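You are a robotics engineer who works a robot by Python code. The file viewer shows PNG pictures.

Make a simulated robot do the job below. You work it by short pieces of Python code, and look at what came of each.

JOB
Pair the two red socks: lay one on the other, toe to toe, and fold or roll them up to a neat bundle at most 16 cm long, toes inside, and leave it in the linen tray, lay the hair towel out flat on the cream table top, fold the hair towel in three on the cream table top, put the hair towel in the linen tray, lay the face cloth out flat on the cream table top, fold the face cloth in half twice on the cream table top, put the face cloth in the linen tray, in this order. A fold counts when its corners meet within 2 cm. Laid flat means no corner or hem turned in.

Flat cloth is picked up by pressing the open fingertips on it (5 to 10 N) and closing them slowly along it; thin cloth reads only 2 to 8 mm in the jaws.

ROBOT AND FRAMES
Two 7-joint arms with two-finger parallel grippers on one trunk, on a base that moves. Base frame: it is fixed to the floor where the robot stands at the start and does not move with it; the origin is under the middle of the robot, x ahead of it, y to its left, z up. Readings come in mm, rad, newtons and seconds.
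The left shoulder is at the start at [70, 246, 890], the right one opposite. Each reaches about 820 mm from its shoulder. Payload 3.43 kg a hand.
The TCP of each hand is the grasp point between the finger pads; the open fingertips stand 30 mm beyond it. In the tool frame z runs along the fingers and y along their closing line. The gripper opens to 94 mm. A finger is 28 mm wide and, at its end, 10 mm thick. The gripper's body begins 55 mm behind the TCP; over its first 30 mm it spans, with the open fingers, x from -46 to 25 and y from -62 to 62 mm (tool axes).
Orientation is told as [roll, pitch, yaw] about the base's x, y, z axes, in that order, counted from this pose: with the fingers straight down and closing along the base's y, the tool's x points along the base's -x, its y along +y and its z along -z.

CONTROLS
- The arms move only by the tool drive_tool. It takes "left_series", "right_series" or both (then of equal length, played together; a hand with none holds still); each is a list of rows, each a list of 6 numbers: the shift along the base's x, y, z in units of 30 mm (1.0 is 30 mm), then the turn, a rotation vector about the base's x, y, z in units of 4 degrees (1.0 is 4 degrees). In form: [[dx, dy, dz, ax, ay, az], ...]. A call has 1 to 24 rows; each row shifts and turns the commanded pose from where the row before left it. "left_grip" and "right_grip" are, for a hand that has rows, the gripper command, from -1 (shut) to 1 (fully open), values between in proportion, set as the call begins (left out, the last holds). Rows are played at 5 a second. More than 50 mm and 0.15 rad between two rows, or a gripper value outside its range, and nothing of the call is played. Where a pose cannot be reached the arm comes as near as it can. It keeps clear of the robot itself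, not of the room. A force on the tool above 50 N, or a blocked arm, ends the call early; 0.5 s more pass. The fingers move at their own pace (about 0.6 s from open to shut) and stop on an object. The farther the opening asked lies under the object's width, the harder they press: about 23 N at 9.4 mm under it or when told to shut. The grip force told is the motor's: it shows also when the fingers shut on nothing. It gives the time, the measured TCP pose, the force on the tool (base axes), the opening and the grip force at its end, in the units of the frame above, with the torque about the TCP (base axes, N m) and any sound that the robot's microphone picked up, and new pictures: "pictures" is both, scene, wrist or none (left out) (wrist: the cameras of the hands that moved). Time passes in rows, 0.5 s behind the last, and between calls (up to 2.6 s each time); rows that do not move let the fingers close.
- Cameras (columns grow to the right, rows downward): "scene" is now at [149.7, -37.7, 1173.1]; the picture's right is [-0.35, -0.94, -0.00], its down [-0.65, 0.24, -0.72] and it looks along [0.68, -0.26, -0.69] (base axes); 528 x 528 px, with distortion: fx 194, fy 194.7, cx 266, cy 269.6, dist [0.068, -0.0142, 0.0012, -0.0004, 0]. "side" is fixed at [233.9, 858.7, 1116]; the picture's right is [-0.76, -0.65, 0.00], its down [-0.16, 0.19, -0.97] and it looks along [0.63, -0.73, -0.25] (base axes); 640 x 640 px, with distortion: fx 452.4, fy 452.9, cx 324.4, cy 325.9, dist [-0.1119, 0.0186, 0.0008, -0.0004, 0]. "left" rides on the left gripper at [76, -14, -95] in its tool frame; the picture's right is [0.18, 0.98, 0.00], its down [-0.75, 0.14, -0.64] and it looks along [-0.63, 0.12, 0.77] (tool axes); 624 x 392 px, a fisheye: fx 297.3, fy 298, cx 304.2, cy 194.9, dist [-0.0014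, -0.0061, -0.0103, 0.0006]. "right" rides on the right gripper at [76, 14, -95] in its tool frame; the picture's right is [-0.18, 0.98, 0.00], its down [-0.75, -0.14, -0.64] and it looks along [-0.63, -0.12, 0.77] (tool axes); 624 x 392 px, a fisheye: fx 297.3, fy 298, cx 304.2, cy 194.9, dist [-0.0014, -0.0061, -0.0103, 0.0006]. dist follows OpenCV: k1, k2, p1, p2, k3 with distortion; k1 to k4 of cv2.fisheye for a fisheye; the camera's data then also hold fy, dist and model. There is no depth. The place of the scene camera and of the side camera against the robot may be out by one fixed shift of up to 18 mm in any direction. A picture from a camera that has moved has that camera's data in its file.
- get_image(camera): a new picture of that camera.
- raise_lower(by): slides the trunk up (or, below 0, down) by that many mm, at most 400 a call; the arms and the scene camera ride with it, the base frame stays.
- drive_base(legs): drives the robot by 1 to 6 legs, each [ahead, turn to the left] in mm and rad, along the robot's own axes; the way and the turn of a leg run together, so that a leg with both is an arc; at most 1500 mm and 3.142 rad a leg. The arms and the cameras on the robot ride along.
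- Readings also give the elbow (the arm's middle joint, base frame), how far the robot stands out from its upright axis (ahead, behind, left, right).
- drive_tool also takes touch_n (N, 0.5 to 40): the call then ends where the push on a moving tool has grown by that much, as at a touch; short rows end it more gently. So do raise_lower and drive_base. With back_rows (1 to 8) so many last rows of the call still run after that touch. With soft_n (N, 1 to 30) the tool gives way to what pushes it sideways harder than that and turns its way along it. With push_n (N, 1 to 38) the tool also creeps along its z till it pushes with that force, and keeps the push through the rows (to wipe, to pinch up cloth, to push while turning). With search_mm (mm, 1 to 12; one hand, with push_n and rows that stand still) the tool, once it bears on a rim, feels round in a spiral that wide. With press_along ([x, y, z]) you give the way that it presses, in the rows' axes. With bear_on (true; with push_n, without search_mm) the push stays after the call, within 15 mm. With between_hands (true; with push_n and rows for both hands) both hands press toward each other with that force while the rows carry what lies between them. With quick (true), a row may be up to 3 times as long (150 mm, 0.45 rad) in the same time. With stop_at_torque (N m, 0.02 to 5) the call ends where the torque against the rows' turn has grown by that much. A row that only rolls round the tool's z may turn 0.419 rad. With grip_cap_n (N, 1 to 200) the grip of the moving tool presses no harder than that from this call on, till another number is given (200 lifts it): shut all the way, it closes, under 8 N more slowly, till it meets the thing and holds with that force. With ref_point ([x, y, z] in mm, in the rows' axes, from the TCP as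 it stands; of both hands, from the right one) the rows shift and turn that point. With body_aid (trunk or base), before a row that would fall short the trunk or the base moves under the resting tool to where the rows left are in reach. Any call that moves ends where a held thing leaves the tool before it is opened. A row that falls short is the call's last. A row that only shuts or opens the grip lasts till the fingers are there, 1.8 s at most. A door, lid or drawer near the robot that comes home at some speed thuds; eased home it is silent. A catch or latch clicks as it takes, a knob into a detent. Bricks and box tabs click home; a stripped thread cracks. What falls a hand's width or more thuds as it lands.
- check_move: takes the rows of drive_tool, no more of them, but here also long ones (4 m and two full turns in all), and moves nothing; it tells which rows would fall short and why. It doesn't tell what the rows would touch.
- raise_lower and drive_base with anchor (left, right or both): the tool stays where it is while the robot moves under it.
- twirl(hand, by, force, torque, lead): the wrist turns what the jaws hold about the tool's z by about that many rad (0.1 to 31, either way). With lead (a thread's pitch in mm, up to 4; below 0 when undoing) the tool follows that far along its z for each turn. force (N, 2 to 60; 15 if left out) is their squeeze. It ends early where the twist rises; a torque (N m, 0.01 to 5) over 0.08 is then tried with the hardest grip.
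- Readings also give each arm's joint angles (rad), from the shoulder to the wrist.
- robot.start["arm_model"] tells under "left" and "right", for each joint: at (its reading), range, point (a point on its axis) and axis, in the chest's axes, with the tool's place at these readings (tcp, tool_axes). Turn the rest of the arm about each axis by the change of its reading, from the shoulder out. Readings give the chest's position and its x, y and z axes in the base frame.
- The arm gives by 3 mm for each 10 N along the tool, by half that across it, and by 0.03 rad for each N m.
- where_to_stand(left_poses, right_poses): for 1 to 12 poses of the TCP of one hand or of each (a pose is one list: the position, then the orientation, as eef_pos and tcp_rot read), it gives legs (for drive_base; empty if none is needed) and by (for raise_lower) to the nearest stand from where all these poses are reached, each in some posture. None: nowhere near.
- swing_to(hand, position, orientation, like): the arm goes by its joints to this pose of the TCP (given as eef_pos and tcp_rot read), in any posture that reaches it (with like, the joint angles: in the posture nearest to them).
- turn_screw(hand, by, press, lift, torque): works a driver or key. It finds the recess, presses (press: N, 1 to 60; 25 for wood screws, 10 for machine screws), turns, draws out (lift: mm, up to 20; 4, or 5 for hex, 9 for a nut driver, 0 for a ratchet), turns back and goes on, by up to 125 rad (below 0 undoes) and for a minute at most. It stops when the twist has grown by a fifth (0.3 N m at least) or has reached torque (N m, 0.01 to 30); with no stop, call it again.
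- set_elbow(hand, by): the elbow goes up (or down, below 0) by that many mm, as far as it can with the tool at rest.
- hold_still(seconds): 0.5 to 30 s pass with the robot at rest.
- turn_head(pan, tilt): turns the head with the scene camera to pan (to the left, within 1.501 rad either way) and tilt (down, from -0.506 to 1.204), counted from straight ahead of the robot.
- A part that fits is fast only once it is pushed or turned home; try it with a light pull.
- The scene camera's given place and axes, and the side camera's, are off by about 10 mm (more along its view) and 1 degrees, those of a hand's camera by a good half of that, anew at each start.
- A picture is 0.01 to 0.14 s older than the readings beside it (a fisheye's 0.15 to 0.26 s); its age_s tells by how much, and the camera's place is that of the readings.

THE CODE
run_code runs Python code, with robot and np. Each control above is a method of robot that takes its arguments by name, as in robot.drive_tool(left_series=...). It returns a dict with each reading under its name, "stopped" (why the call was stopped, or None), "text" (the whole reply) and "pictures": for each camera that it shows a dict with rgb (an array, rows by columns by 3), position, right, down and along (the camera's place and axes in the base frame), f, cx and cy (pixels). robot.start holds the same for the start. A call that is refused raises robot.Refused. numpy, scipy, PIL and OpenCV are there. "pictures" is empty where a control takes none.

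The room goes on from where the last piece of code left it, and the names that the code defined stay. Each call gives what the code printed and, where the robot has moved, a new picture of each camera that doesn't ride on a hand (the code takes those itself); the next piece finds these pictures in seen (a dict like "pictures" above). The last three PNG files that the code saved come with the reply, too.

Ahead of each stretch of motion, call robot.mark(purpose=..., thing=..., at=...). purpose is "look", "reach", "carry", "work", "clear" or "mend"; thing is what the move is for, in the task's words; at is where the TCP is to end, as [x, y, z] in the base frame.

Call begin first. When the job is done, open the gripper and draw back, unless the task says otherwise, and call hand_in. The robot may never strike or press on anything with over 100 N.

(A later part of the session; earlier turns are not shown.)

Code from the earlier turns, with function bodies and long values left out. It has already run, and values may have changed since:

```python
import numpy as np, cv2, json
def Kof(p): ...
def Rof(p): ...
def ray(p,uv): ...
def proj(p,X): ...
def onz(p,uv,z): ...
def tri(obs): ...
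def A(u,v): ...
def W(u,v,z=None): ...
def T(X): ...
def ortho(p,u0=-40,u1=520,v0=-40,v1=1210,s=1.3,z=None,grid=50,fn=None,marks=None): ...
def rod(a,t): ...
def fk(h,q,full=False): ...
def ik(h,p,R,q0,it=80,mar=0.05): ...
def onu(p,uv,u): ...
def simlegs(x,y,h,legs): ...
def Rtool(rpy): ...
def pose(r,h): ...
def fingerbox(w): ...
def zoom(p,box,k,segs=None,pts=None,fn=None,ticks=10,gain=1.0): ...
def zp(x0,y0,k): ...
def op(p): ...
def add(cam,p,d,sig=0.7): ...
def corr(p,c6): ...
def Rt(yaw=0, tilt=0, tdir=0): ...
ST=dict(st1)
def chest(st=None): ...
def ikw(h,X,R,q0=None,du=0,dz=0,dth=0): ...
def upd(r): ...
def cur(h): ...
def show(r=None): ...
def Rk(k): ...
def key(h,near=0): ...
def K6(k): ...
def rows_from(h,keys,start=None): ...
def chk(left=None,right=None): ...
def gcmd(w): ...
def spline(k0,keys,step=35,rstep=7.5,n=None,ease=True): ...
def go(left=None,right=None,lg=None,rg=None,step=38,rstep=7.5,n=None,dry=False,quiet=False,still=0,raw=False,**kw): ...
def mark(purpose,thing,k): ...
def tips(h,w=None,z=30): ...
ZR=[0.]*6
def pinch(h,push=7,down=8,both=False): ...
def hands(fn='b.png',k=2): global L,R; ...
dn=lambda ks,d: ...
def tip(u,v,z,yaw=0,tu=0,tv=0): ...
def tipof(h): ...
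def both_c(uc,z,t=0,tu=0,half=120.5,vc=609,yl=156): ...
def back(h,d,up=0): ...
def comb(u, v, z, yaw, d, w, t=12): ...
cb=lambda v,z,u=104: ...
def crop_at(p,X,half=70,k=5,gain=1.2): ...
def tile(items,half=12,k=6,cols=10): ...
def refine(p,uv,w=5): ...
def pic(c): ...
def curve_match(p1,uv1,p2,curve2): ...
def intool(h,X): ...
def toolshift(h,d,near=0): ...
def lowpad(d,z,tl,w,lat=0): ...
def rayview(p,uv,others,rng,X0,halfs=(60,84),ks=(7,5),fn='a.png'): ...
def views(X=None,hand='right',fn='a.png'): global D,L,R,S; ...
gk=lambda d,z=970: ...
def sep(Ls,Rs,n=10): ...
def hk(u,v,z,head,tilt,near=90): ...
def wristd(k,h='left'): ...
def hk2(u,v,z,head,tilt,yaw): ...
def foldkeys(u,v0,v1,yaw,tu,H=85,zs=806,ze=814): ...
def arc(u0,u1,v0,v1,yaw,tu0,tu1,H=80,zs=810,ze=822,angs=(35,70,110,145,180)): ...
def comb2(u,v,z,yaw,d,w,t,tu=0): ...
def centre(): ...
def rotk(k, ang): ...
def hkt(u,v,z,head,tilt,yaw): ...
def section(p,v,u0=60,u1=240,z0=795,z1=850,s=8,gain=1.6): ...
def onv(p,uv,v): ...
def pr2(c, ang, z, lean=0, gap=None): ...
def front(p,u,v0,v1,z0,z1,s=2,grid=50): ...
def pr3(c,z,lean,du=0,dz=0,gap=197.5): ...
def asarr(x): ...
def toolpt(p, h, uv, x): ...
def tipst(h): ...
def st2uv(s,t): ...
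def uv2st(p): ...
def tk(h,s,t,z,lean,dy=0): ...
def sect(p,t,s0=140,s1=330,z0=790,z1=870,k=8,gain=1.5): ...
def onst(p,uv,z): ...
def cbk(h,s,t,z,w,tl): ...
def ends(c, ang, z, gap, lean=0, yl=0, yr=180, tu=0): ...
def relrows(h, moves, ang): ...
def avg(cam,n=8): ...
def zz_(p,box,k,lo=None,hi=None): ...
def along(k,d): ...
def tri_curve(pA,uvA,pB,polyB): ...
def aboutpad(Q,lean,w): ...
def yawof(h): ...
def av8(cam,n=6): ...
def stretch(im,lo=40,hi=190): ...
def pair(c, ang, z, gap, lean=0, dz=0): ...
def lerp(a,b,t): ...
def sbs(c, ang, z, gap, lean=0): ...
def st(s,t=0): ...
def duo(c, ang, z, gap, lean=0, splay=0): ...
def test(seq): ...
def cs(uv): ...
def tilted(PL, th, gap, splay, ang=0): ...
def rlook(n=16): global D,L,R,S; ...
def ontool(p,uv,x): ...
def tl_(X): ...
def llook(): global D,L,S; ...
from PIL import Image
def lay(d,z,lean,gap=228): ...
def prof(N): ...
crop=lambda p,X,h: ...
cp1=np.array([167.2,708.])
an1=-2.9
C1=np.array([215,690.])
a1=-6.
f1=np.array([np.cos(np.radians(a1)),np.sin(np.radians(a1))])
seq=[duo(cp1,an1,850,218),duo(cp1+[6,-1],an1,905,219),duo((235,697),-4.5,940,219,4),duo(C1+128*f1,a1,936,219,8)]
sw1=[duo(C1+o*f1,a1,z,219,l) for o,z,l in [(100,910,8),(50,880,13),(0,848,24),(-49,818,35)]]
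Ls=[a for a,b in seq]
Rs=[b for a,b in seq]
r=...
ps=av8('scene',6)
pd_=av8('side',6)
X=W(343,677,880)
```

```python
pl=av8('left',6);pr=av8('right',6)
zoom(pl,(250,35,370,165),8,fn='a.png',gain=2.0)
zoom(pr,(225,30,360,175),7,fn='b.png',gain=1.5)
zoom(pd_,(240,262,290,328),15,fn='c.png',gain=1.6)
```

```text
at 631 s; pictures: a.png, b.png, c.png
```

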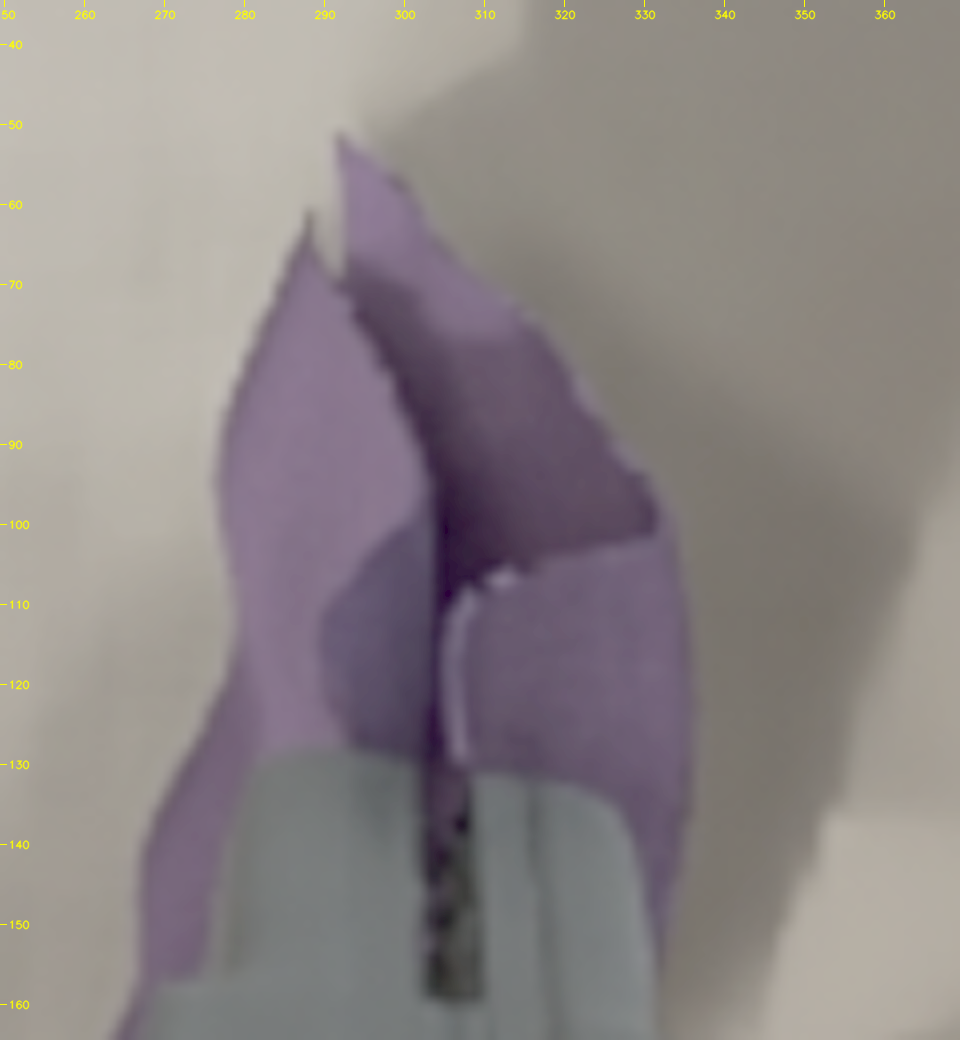

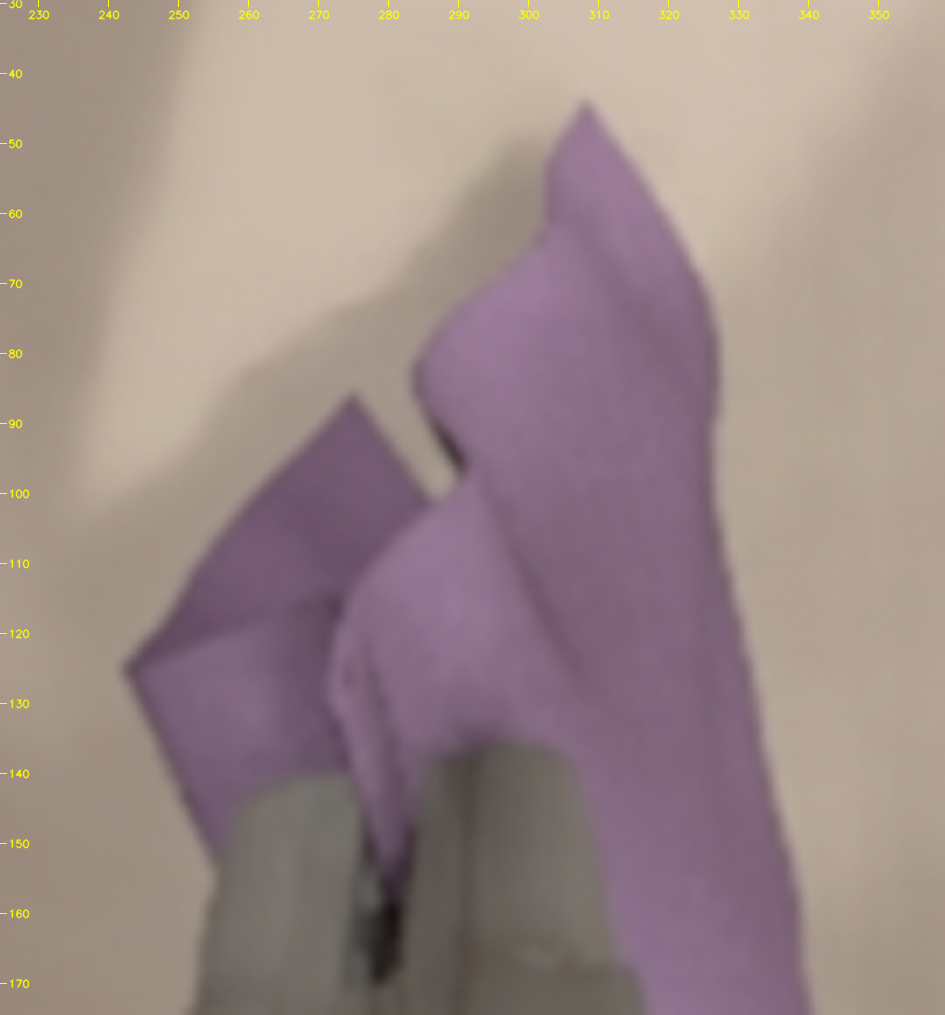

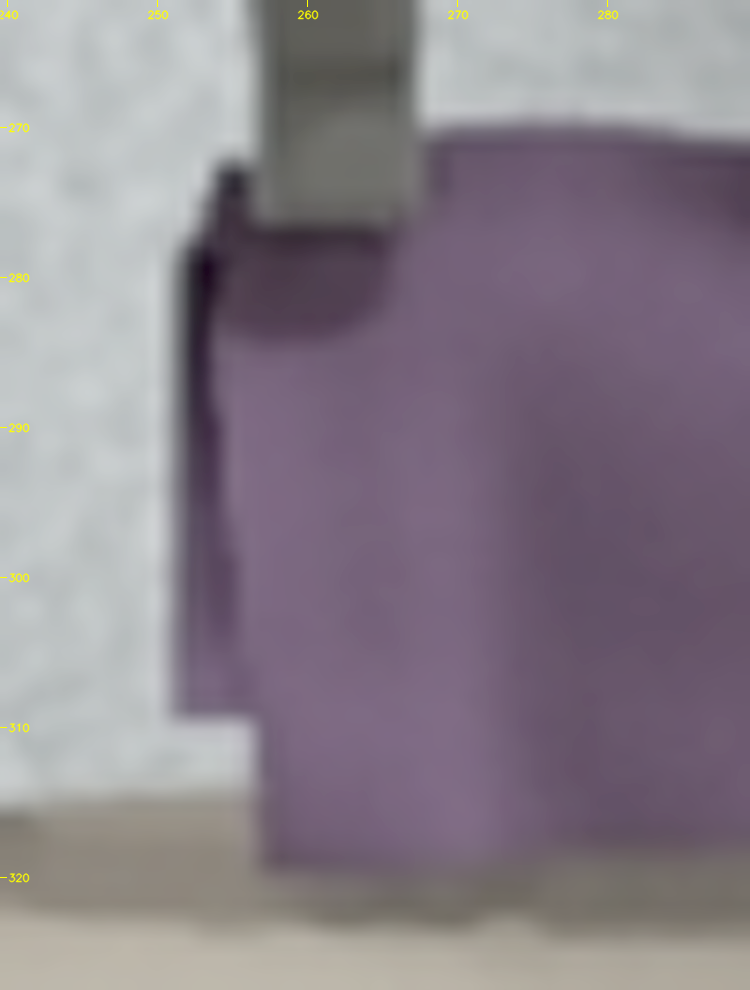

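```python
for nm,obs in [('near L',[(pl,(288,61)),(pd_,(257,319.3))]),('far L',[(pl,(292,51)),(pd_,(251,309.3))]),('near R',[(pr,(308,44)),(pd_,(352.3,312))]),('kink L',[(pl,(332,101)),(pd_,(251.3,279))])]:
    X,e=tri(obs);print(nm,T(X).round(1),np.round(e,1))
for z in (820,835,850,865,880,900):
    print(z,T(onz(pr,(275,86),z)).round(0),T(onz(pr,(242,125),z)).round(0))
zoom(ps,(240,230,330,285),12,fn='a.png',gain=1.7)
```

```text
near L [358.8 801.3 813. ] [0.5 0.1]
far L [357.7 817.  842.3] [0.2 0.1]
near R [325.5 535.2 820.9] [0.2 0. ]
kink L [369.7 810.6 922.8] [1.1 0.2]
820 [[363. 563. 820.]] [[406. 591. 820.]]
835 [[358. 559. 835.]] [[398. 585. 835.]]
850 [[353. 554. 850.]] [[390. 579. 850.]]
865 [[348. 550. 865.]] [[383. 572. 865.]]
880 [[343. 545. 880.]] [[375. 566. 880.]]
900 [[336. 539. 900.]] [[364. 558. 900.]]
at 631 s; pictures: a.png
```

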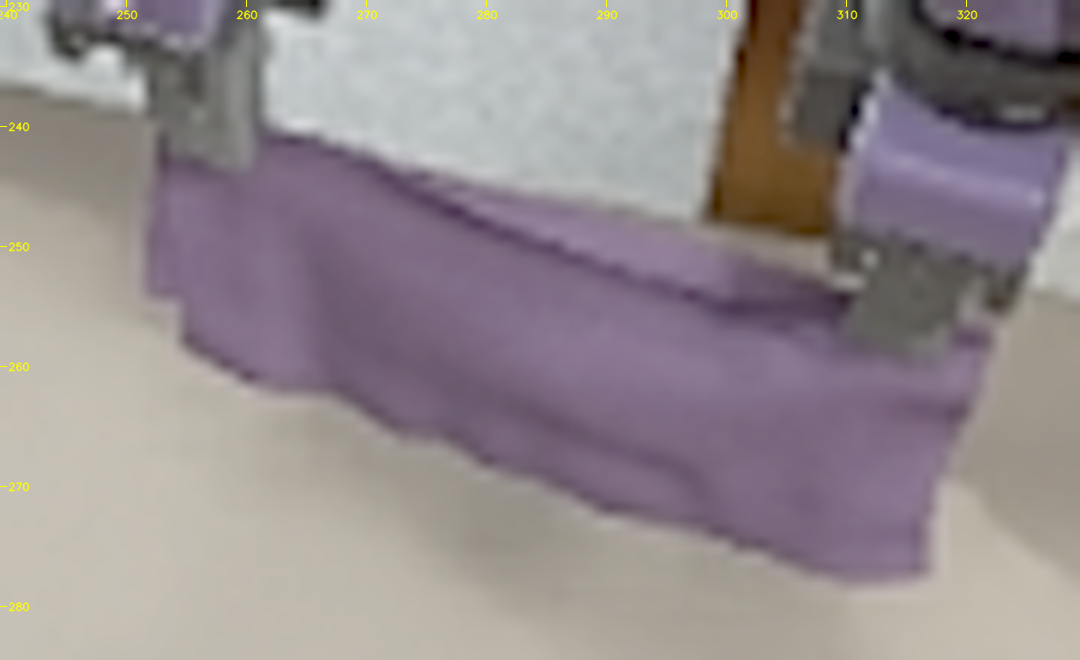

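```python
s1=np.array([-f1[1],f1[0]])
def PL(off,lat,z,lean,g=110): return tip(*(C1+off*f1+(g+lat)*s1),z,a1-90,*(lean*f1))
def PR(off,lat,z,lean,g=110): return tip(*(C1+off*f1+(-g+lat)*s1),z,a1+90,*(lean*f1))
Ls=[PL(92,3,934,8),PL(70,4,923,8),PL(52,4,908,8)]
Rs=[PR(92,3,931,8),PR(70,4,917,8),PR(52,4,902,8)]
r=go(left=Ls,right=Rs,dry=True,step=12,rstep=6)
if 'every row' in r['text']:
    mark('work','face cloth',Ls[-1])
    r=go(left=Ls,right=Rs,step=12,rstep=6)
def look4(X,gl=1.8,gr=1.4):
    global pl,pr,ps,pd_
    pl=av8('left',5);pr=av8('right',5);ps=av8('scene',6);pd_=av8('side',6)
    zoom(pl,(220,20,420,200),4,fn='a.png',gain=gl,ticks=20);zoom(pr,(170,20,370,200),4,fn='b.png',gain=gr,ticks=20)
    ia=Image.open('a.png');ib=Image.open('b.png');im=Image.new('RGB',(ia.width*2,ia.height));im.paste(ia,(0,0));im.paste(ib,(ia.width,0));im.save('a.png')
    zoom(ps,crop(ps,X,48),10,fn='b.png',gain=1.6);zoom(pd_,crop(pd_,X,70),7,fn='c.png',gain=1.6)
look4(W(275,685,850))
```

```text
10 rows: every row is in reach
L uvz [275.4 797.5 937.5] yaw,tilt,dir [-95.9   7.7  -6.7] w 2.1 gf 22.9 F [0.0, -1.0, -0.3] q [ 1.65  0.46  1.21  1.4  -1.14 -1.37 -0.53] elb [  -9.  992. 1224.]
R uvz [253.2 581.2 934. ] yaw,tilt,dir [83.8  8.  -8.7] w 2.5 gf 16.8 F [-0.5, 0.6, 0.2] q [1.08 0.52 1.91 1.66 0.34 2.03 2.21] elb [  88.  280. 1097.]
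stopped: None clock 633.7
left joints allow a turn about the tool's z of: [2.443, -4.538]
right joints allow a turn about the tool's z of: [1.571, -5.585]
at 634 s; pictures: scene, side, a.png, b.png, c.png
```

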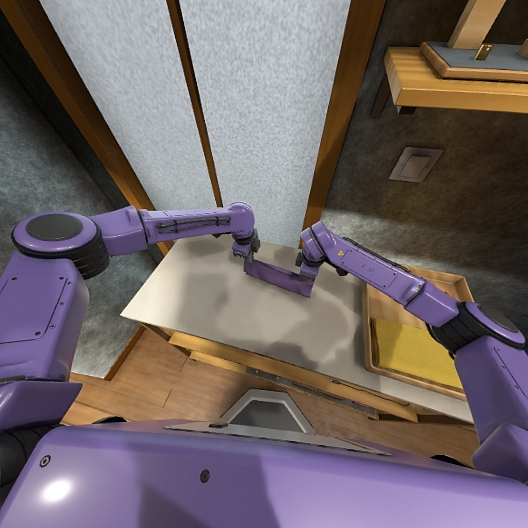

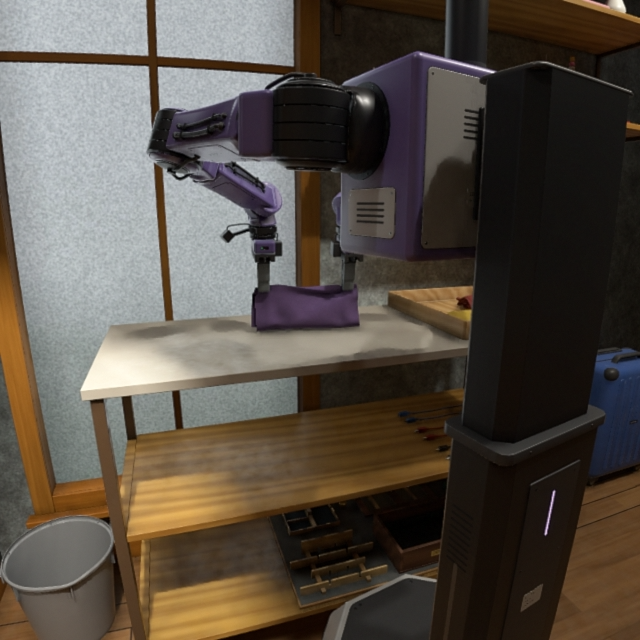

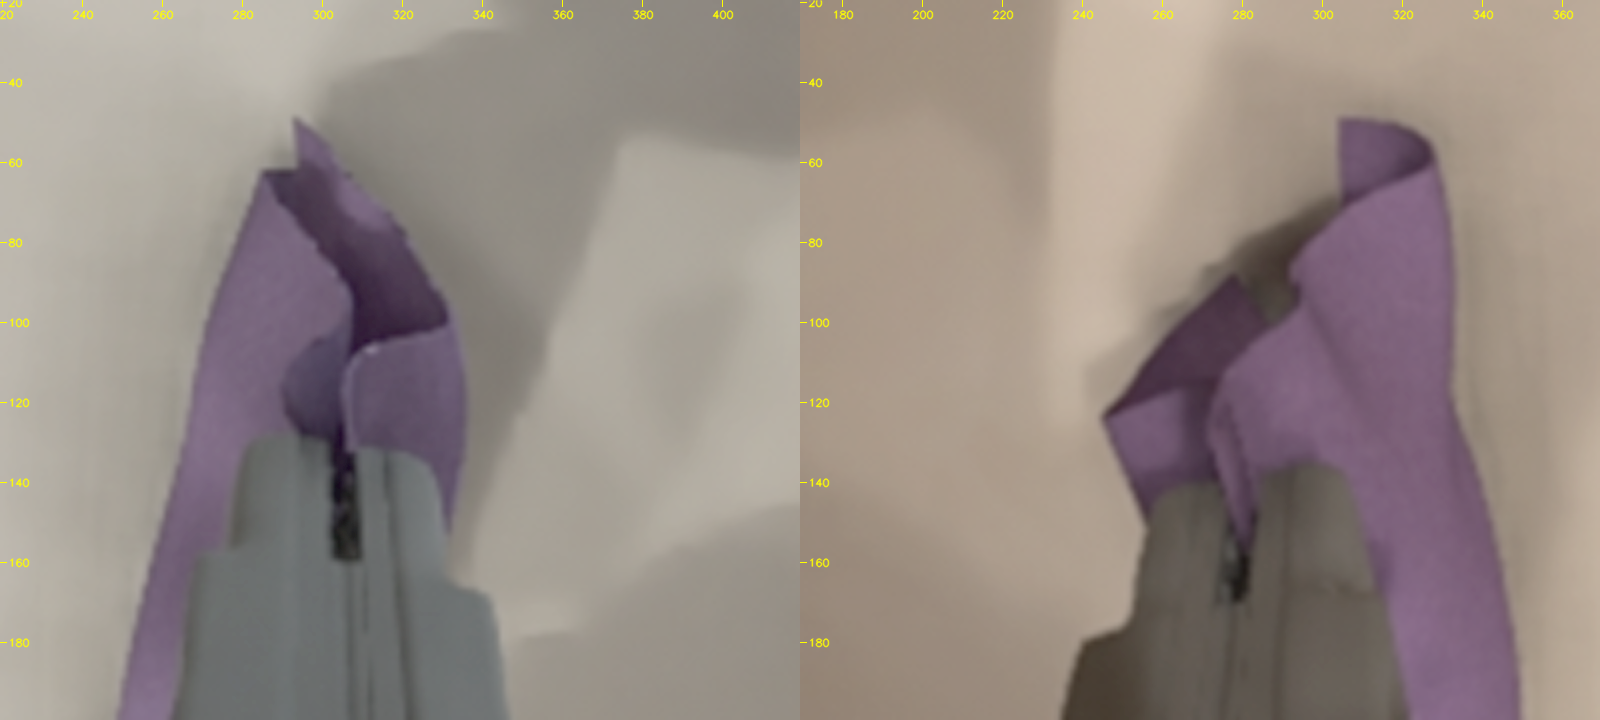

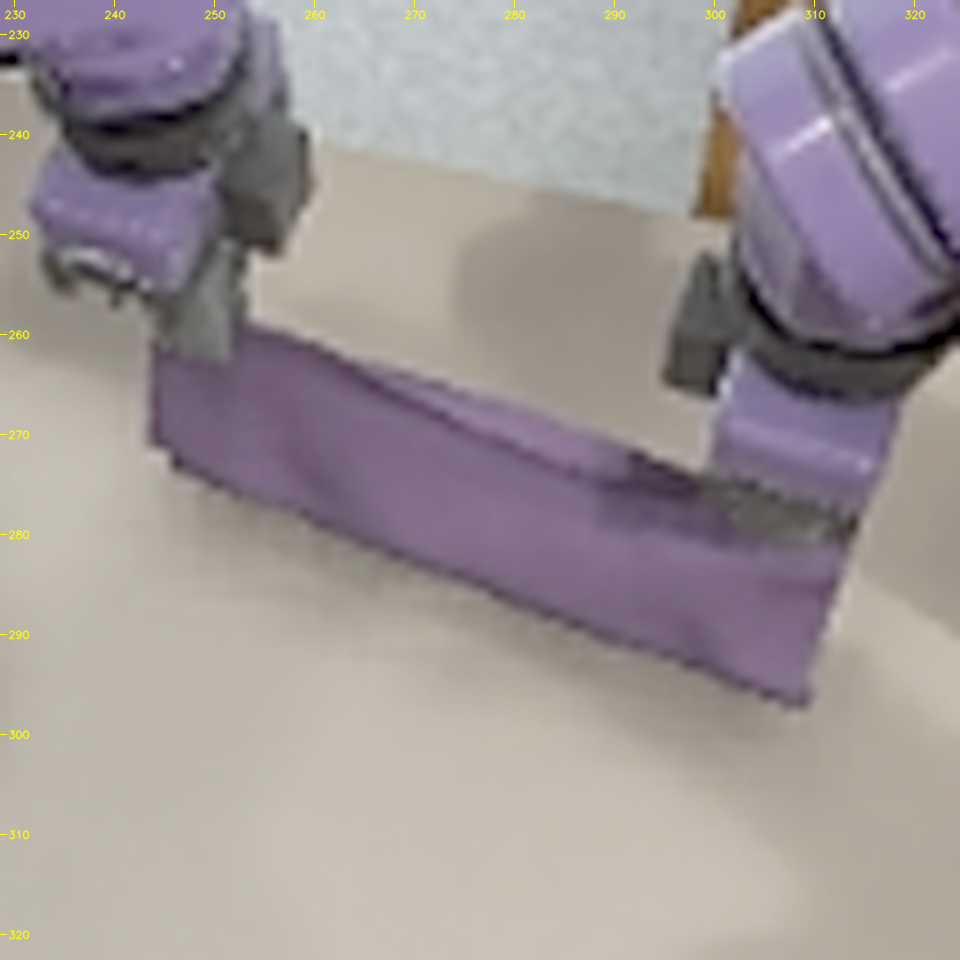

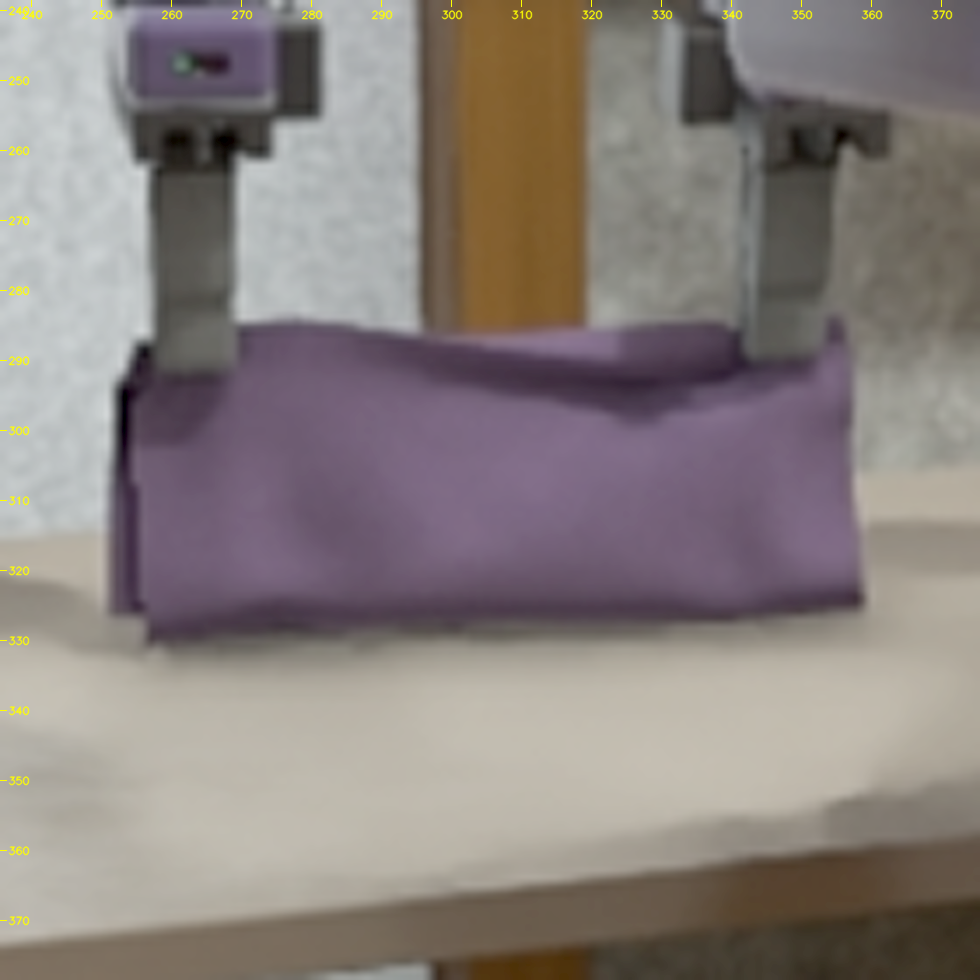

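```python
X,e=tri([(pl,(293,49)),(pd_,(251.3,326.3))]);print('far L',T(X).round(1),np.round(e,1))
print('near L belly',T(onz(pl,(285,62),804)).round(0),' near R corner',T(onz(pr,(304,49),801.5)).round(0))
for z in (805,820,835,850,865,880):
    print(z,T(onz(pr,(277.5,88),z)).round(0),T(onz(pr,(245,123),z)).round(0))
zoom(pr,(215,35,345,165),8,fn='a.png',gain=1.7)
zoom(pl,(260,35,360,135),10,fn='b.png',gain=2.0)
```

```text
far L [282.5 831.1 814.8] [0.8 0.3]
near L belly [[278. 818. 804.]]  near R corner [[252. 547. 802.]]
805 [[281. 572. 805.]] [[320. 594. 805.]]
820 [[276. 567. 820.]] [[312. 588. 820.]]
835 [[271. 563. 835.]] [[304. 582. 835.]]
850 [[266. 558. 850.]] [[297. 576. 850.]]
865 [[261. 554. 865.]] [[289. 570. 865.]]
880 [[256. 549. 880.]] [[281. 564. 880.]]
at 634 s; pictures: a.png, b.png
```

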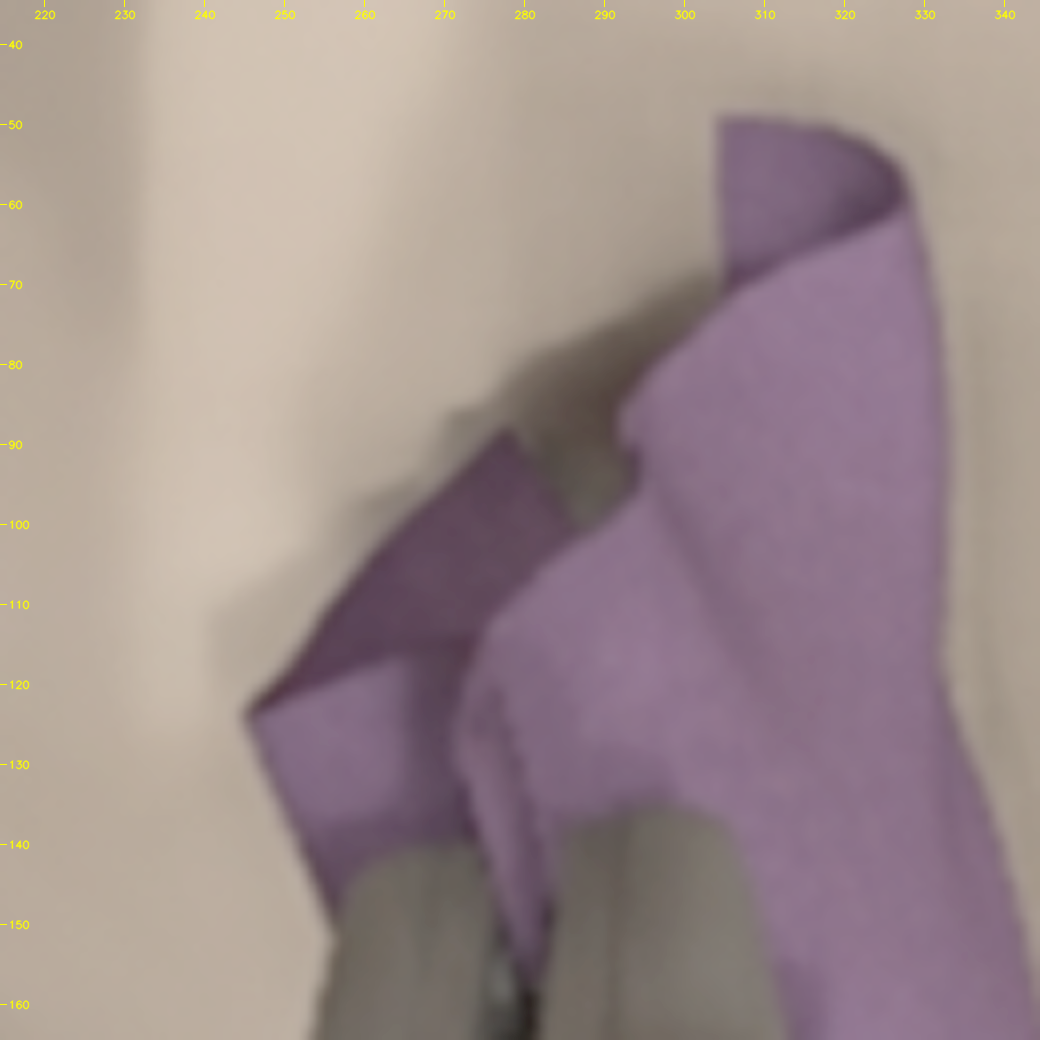

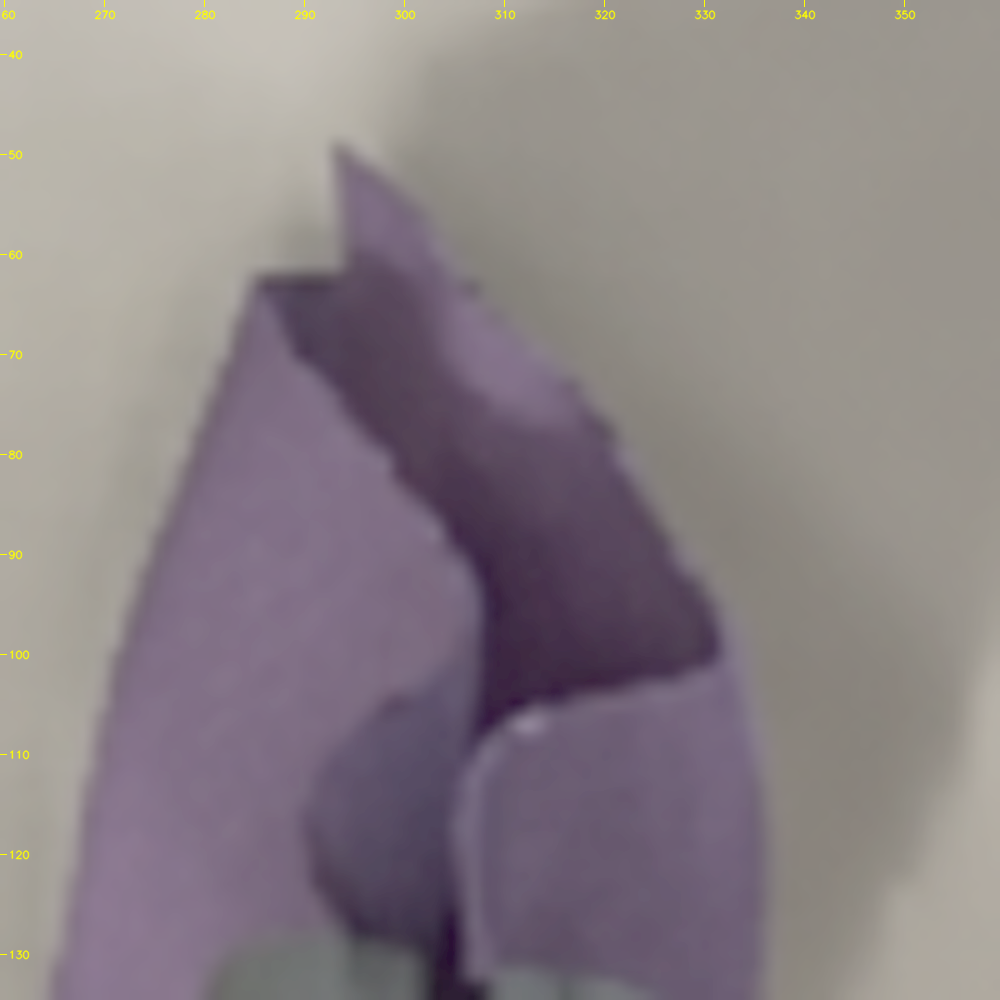

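```python
Ls=[PL(68,0,899,8,109),PL(66,-2,890,9,109),PL(45,-4,868,14,109),PL(17,-6,843,22,109),PL(-14,-7,821,31,109)]
Rs=[PR(48,0,896,8,109),PR(42,-2,888,9,109),PR(22,-4,867,14,109),PR(-4,-6,843,22,109),PR(-33,-7,821,31,109)]
r=go(left=Ls,right=Rs,dry=True,step=11,rstep=6)
if 'every row' in r['text']:
    mark('work','face cloth',Ls[-1])
    r=go(left=Ls,right=Rs,step=11,rstep=6)
pl=av8('left',5);pr=av8('right',5);ps=av8('scene',6);pd_=av8('side',6)
X=W(240,680,805)
zoom(ps,crop(ps,X,48),10,fn='b.png',gain=1.6);zoom(pd_,crop(pd_,X,70),7,fn='c.png',gain=1.6)
hands('h.png')
```

```text
16 rows: every row is in reach
L uvz [195.2 795.4 848.6] yaw,tilt,dir [-95.9  30.9  -5.9] w 2.1 gf 22.8 F [-0.7, 0.1, -0.2] q [ 1.48  0.72  1.08  1.91 -2.19 -1.    0.04] elb [ -63. 1053. 1179.]
R uvz [153.4 578.9 844.3] yaw,tilt,dir [84.1 31.1 -5.8] w 2.5 gf 17.0 F [0.0, 0.2, 0.1] q [ 0.86  0.6   1.62  2.02 -0.28  1.94  2.66] elb [  44.  259. 1044.]
stopped: None clock 637.7
left joints allow a turn about the tool's z of: [4.363, -3.665]
right joints allow a turn about the tool's z of: [1.222, -6.283]
at 638 s; pictures: scene, side, b.png, c.png, h.png
```

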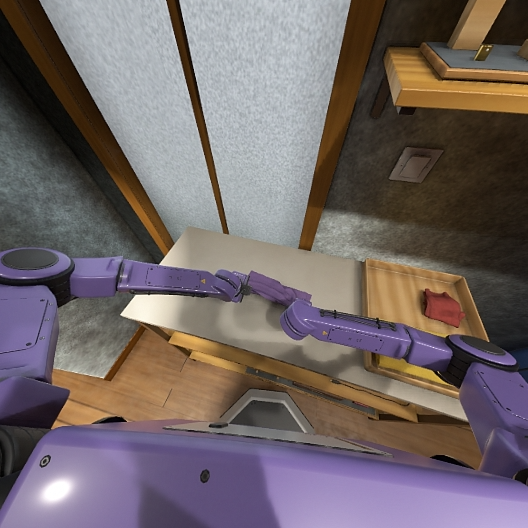

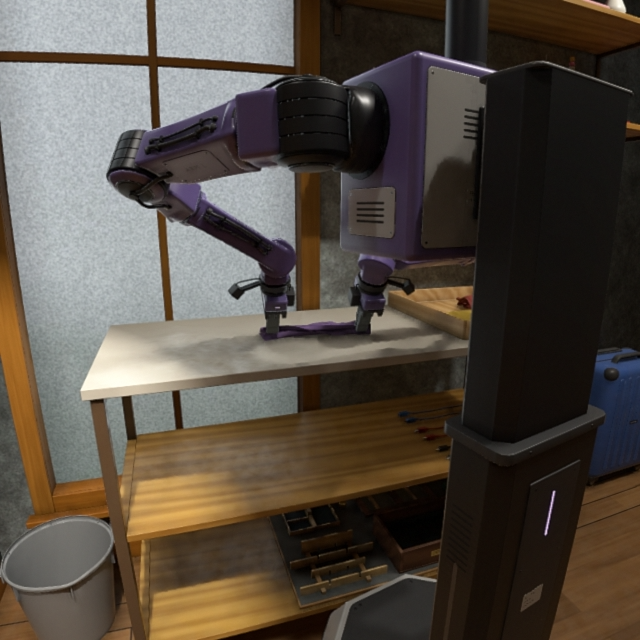

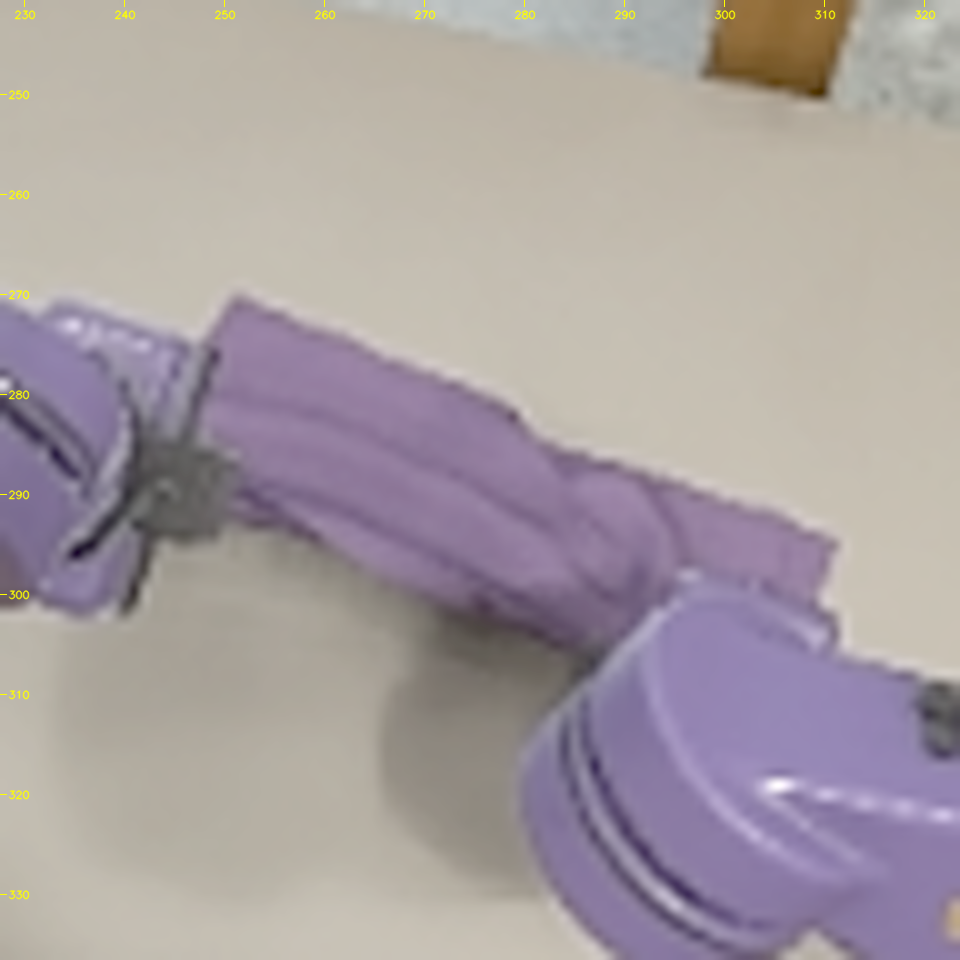

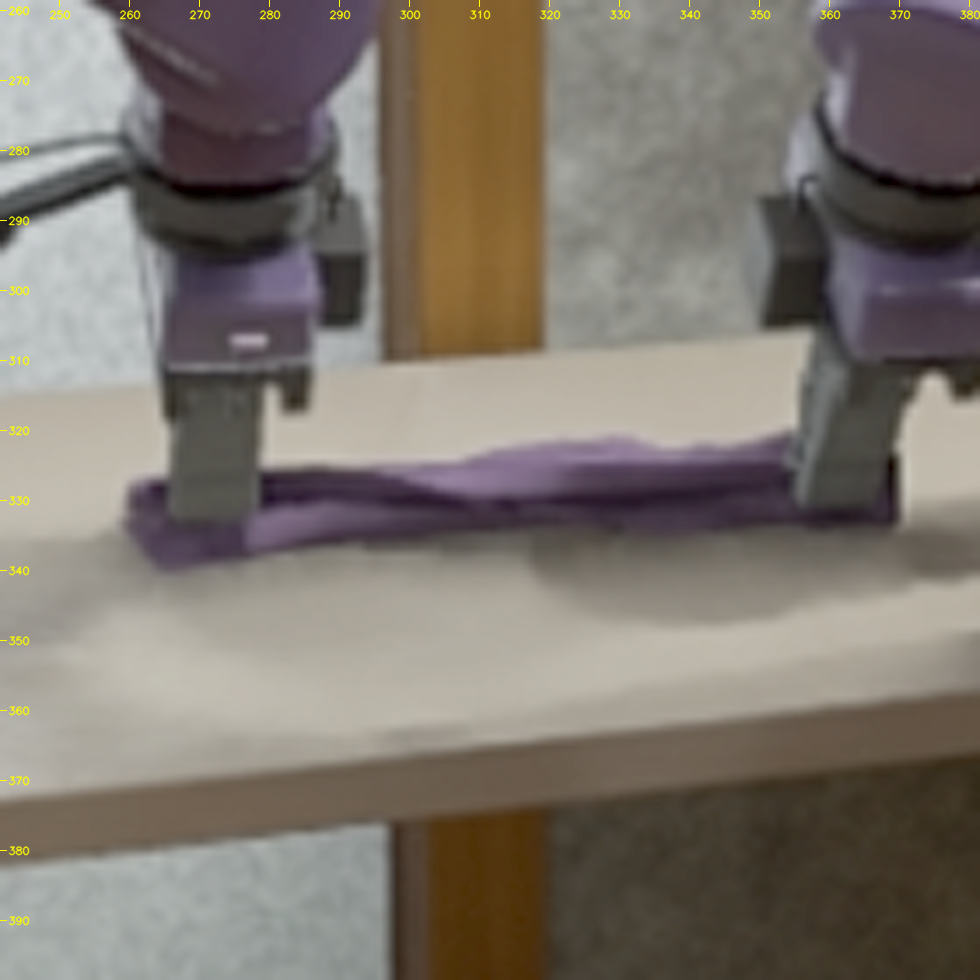

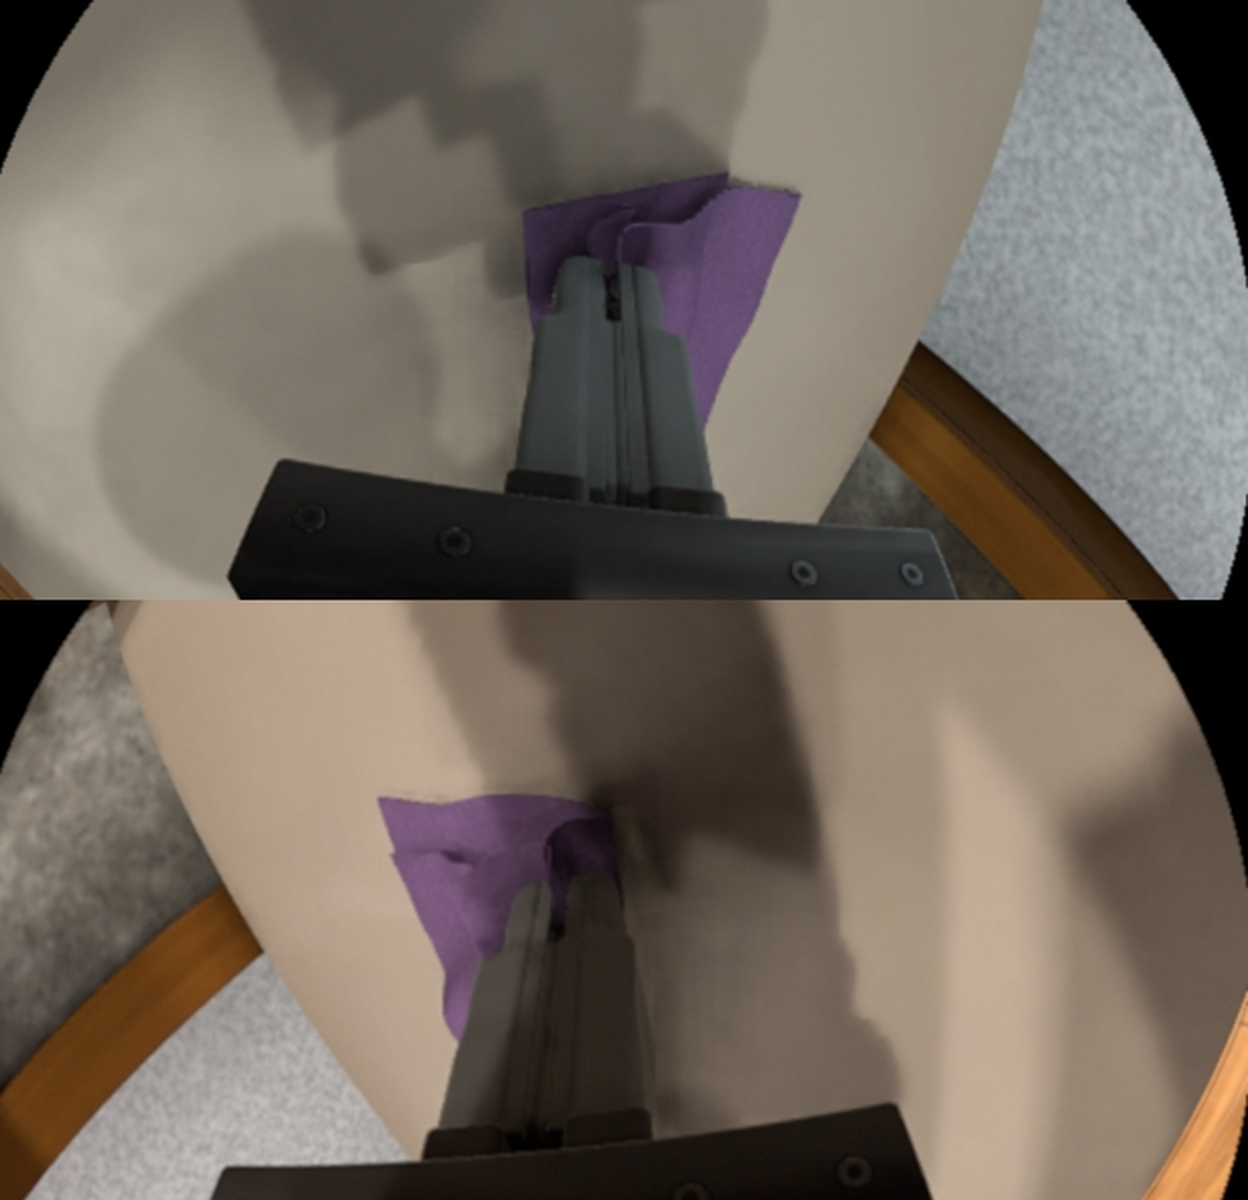

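```python
def duo_ortho(u0,u1,vl,vr,s=4,z=803,fn='a.png'):
    ortho(pl,u0,u1,vl[0],vl[1],s,z,fn='t1.png',grid=20);ortho(pr,u0,u1,vr[0],vr[1],s,z,fn='t2.png',grid=20)
    ia=Image.open('t1.png');ib=Image.open('t2.png');im=Image.new('RGB',(ia.width+ib.width,ia.height))
    im.paste(Image.fromarray(np.clip(np.array(ia.convert('RGB'))*1.7,0,255).astype('uint8')),(0,0));im.paste(Image.fromarray(np.clip(np.array(ib.convert('RGB'))*1.3,0,255).astype('uint8')),(ia.width,0));im.save(fn)
zoom(pl,(245,70,420,200),7,fn='t1.png',gain=2.2);zoom(pr,(170,80,330,230),7,fn='b.png',gain=1.6)
Image.open('t1.png').save('c.png')
duo_ortho(120,330,(700,860),(510,670),4.5)
```

```text
at 638 s; pictures: t1.png, t2.png, a.png
```

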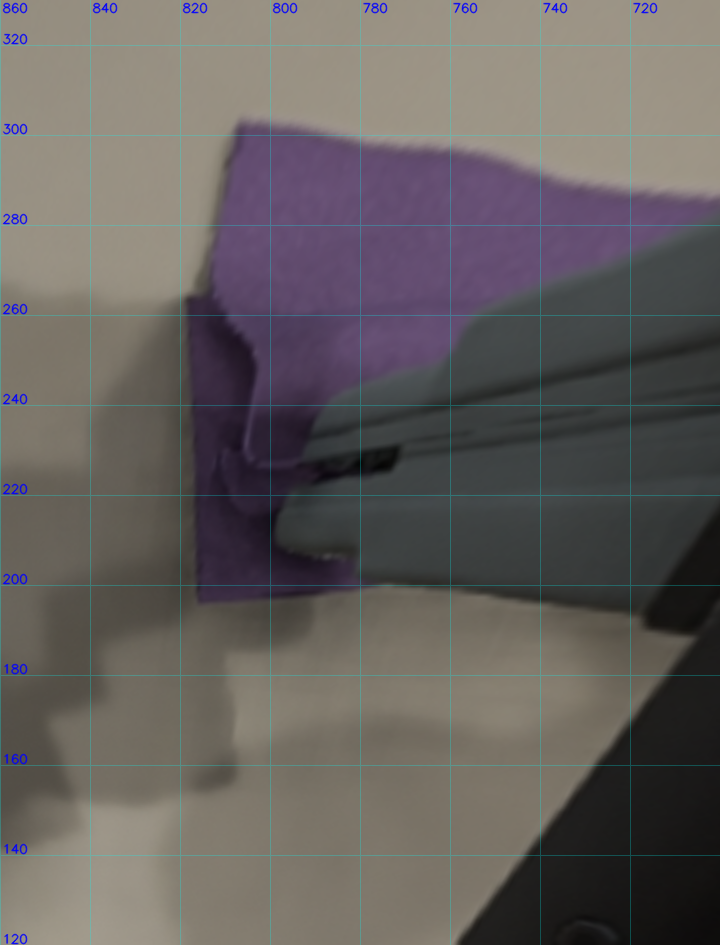

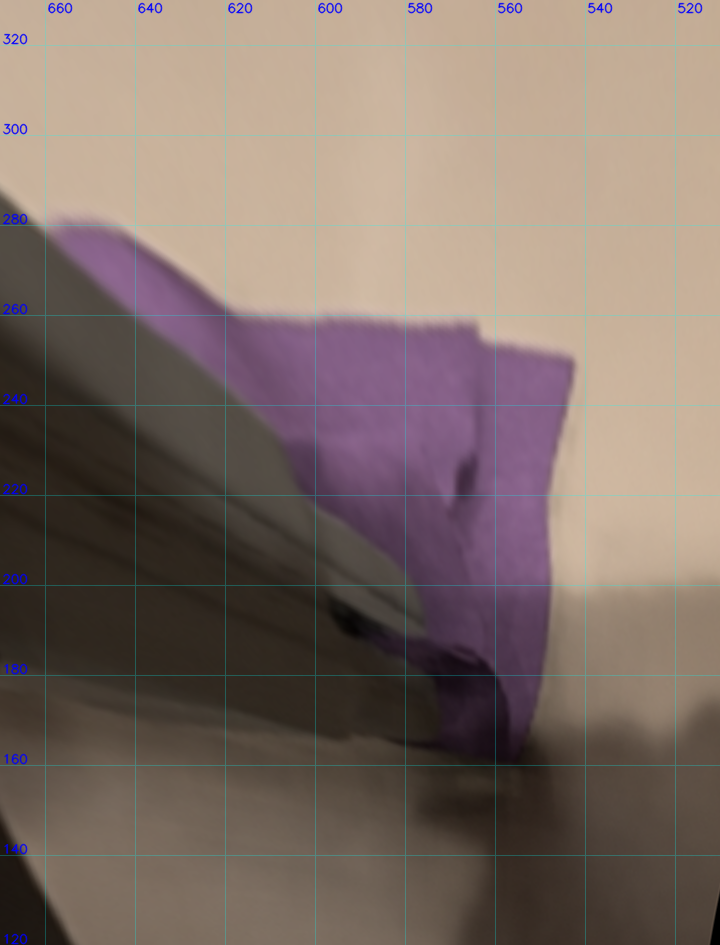

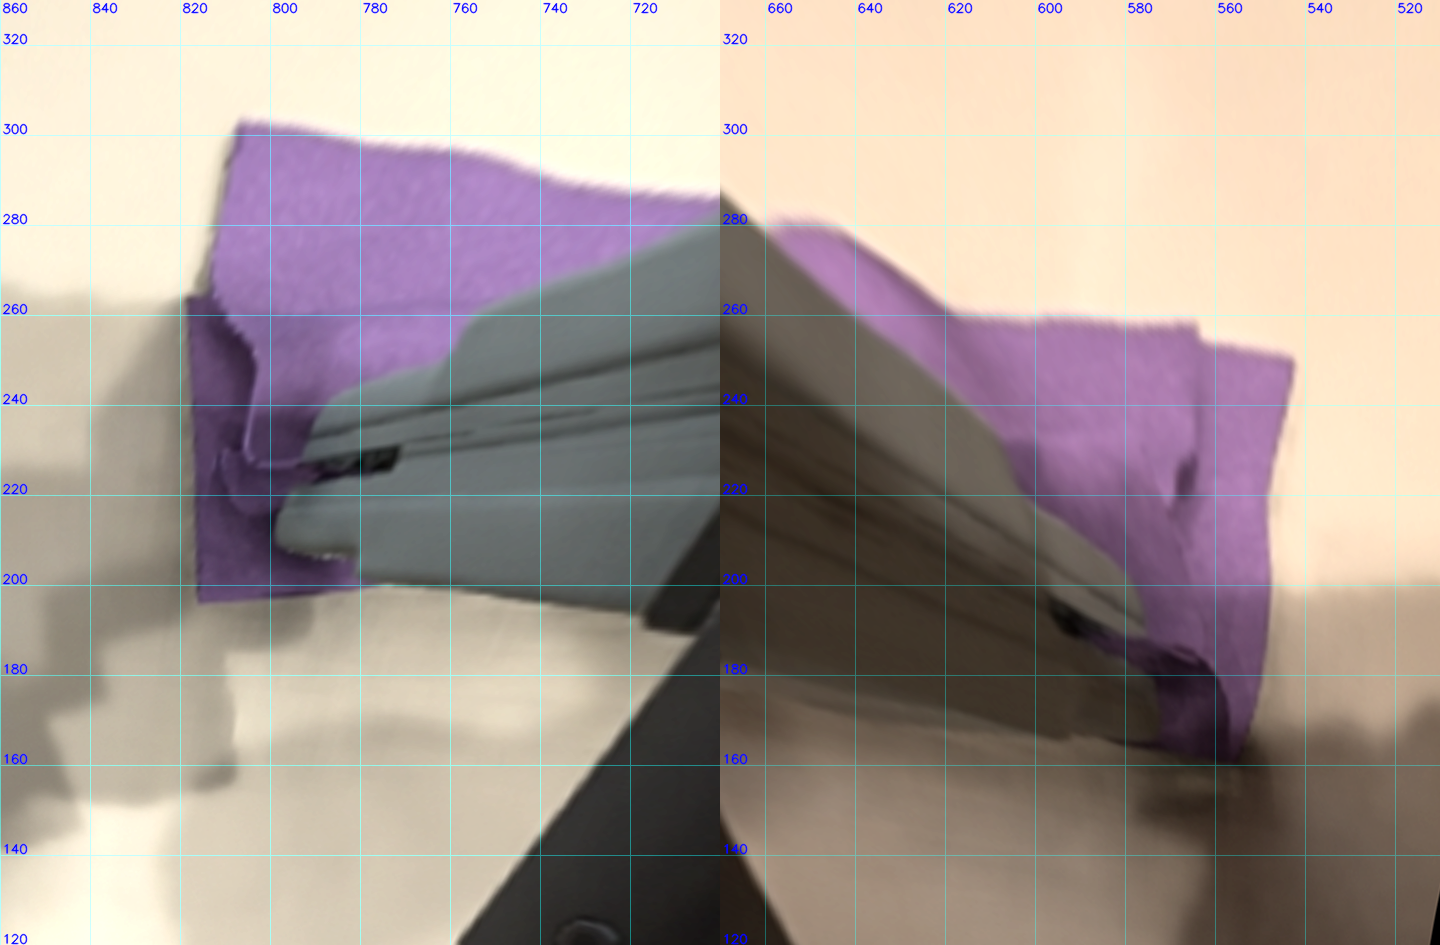

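```python
pl=av8('left',10)
zoom(pl,(250,75,410,180),8,fn='a.png',gain=2.8)
zoom(pd_,(252,318,322,346),18,fn='b.png',gain=1.8)
ortho(ps,140,330,520,850,4,805,fn='c.png',grid=20)
```

```text
at 638 s; pictures: a.png, b.png, c.png
```

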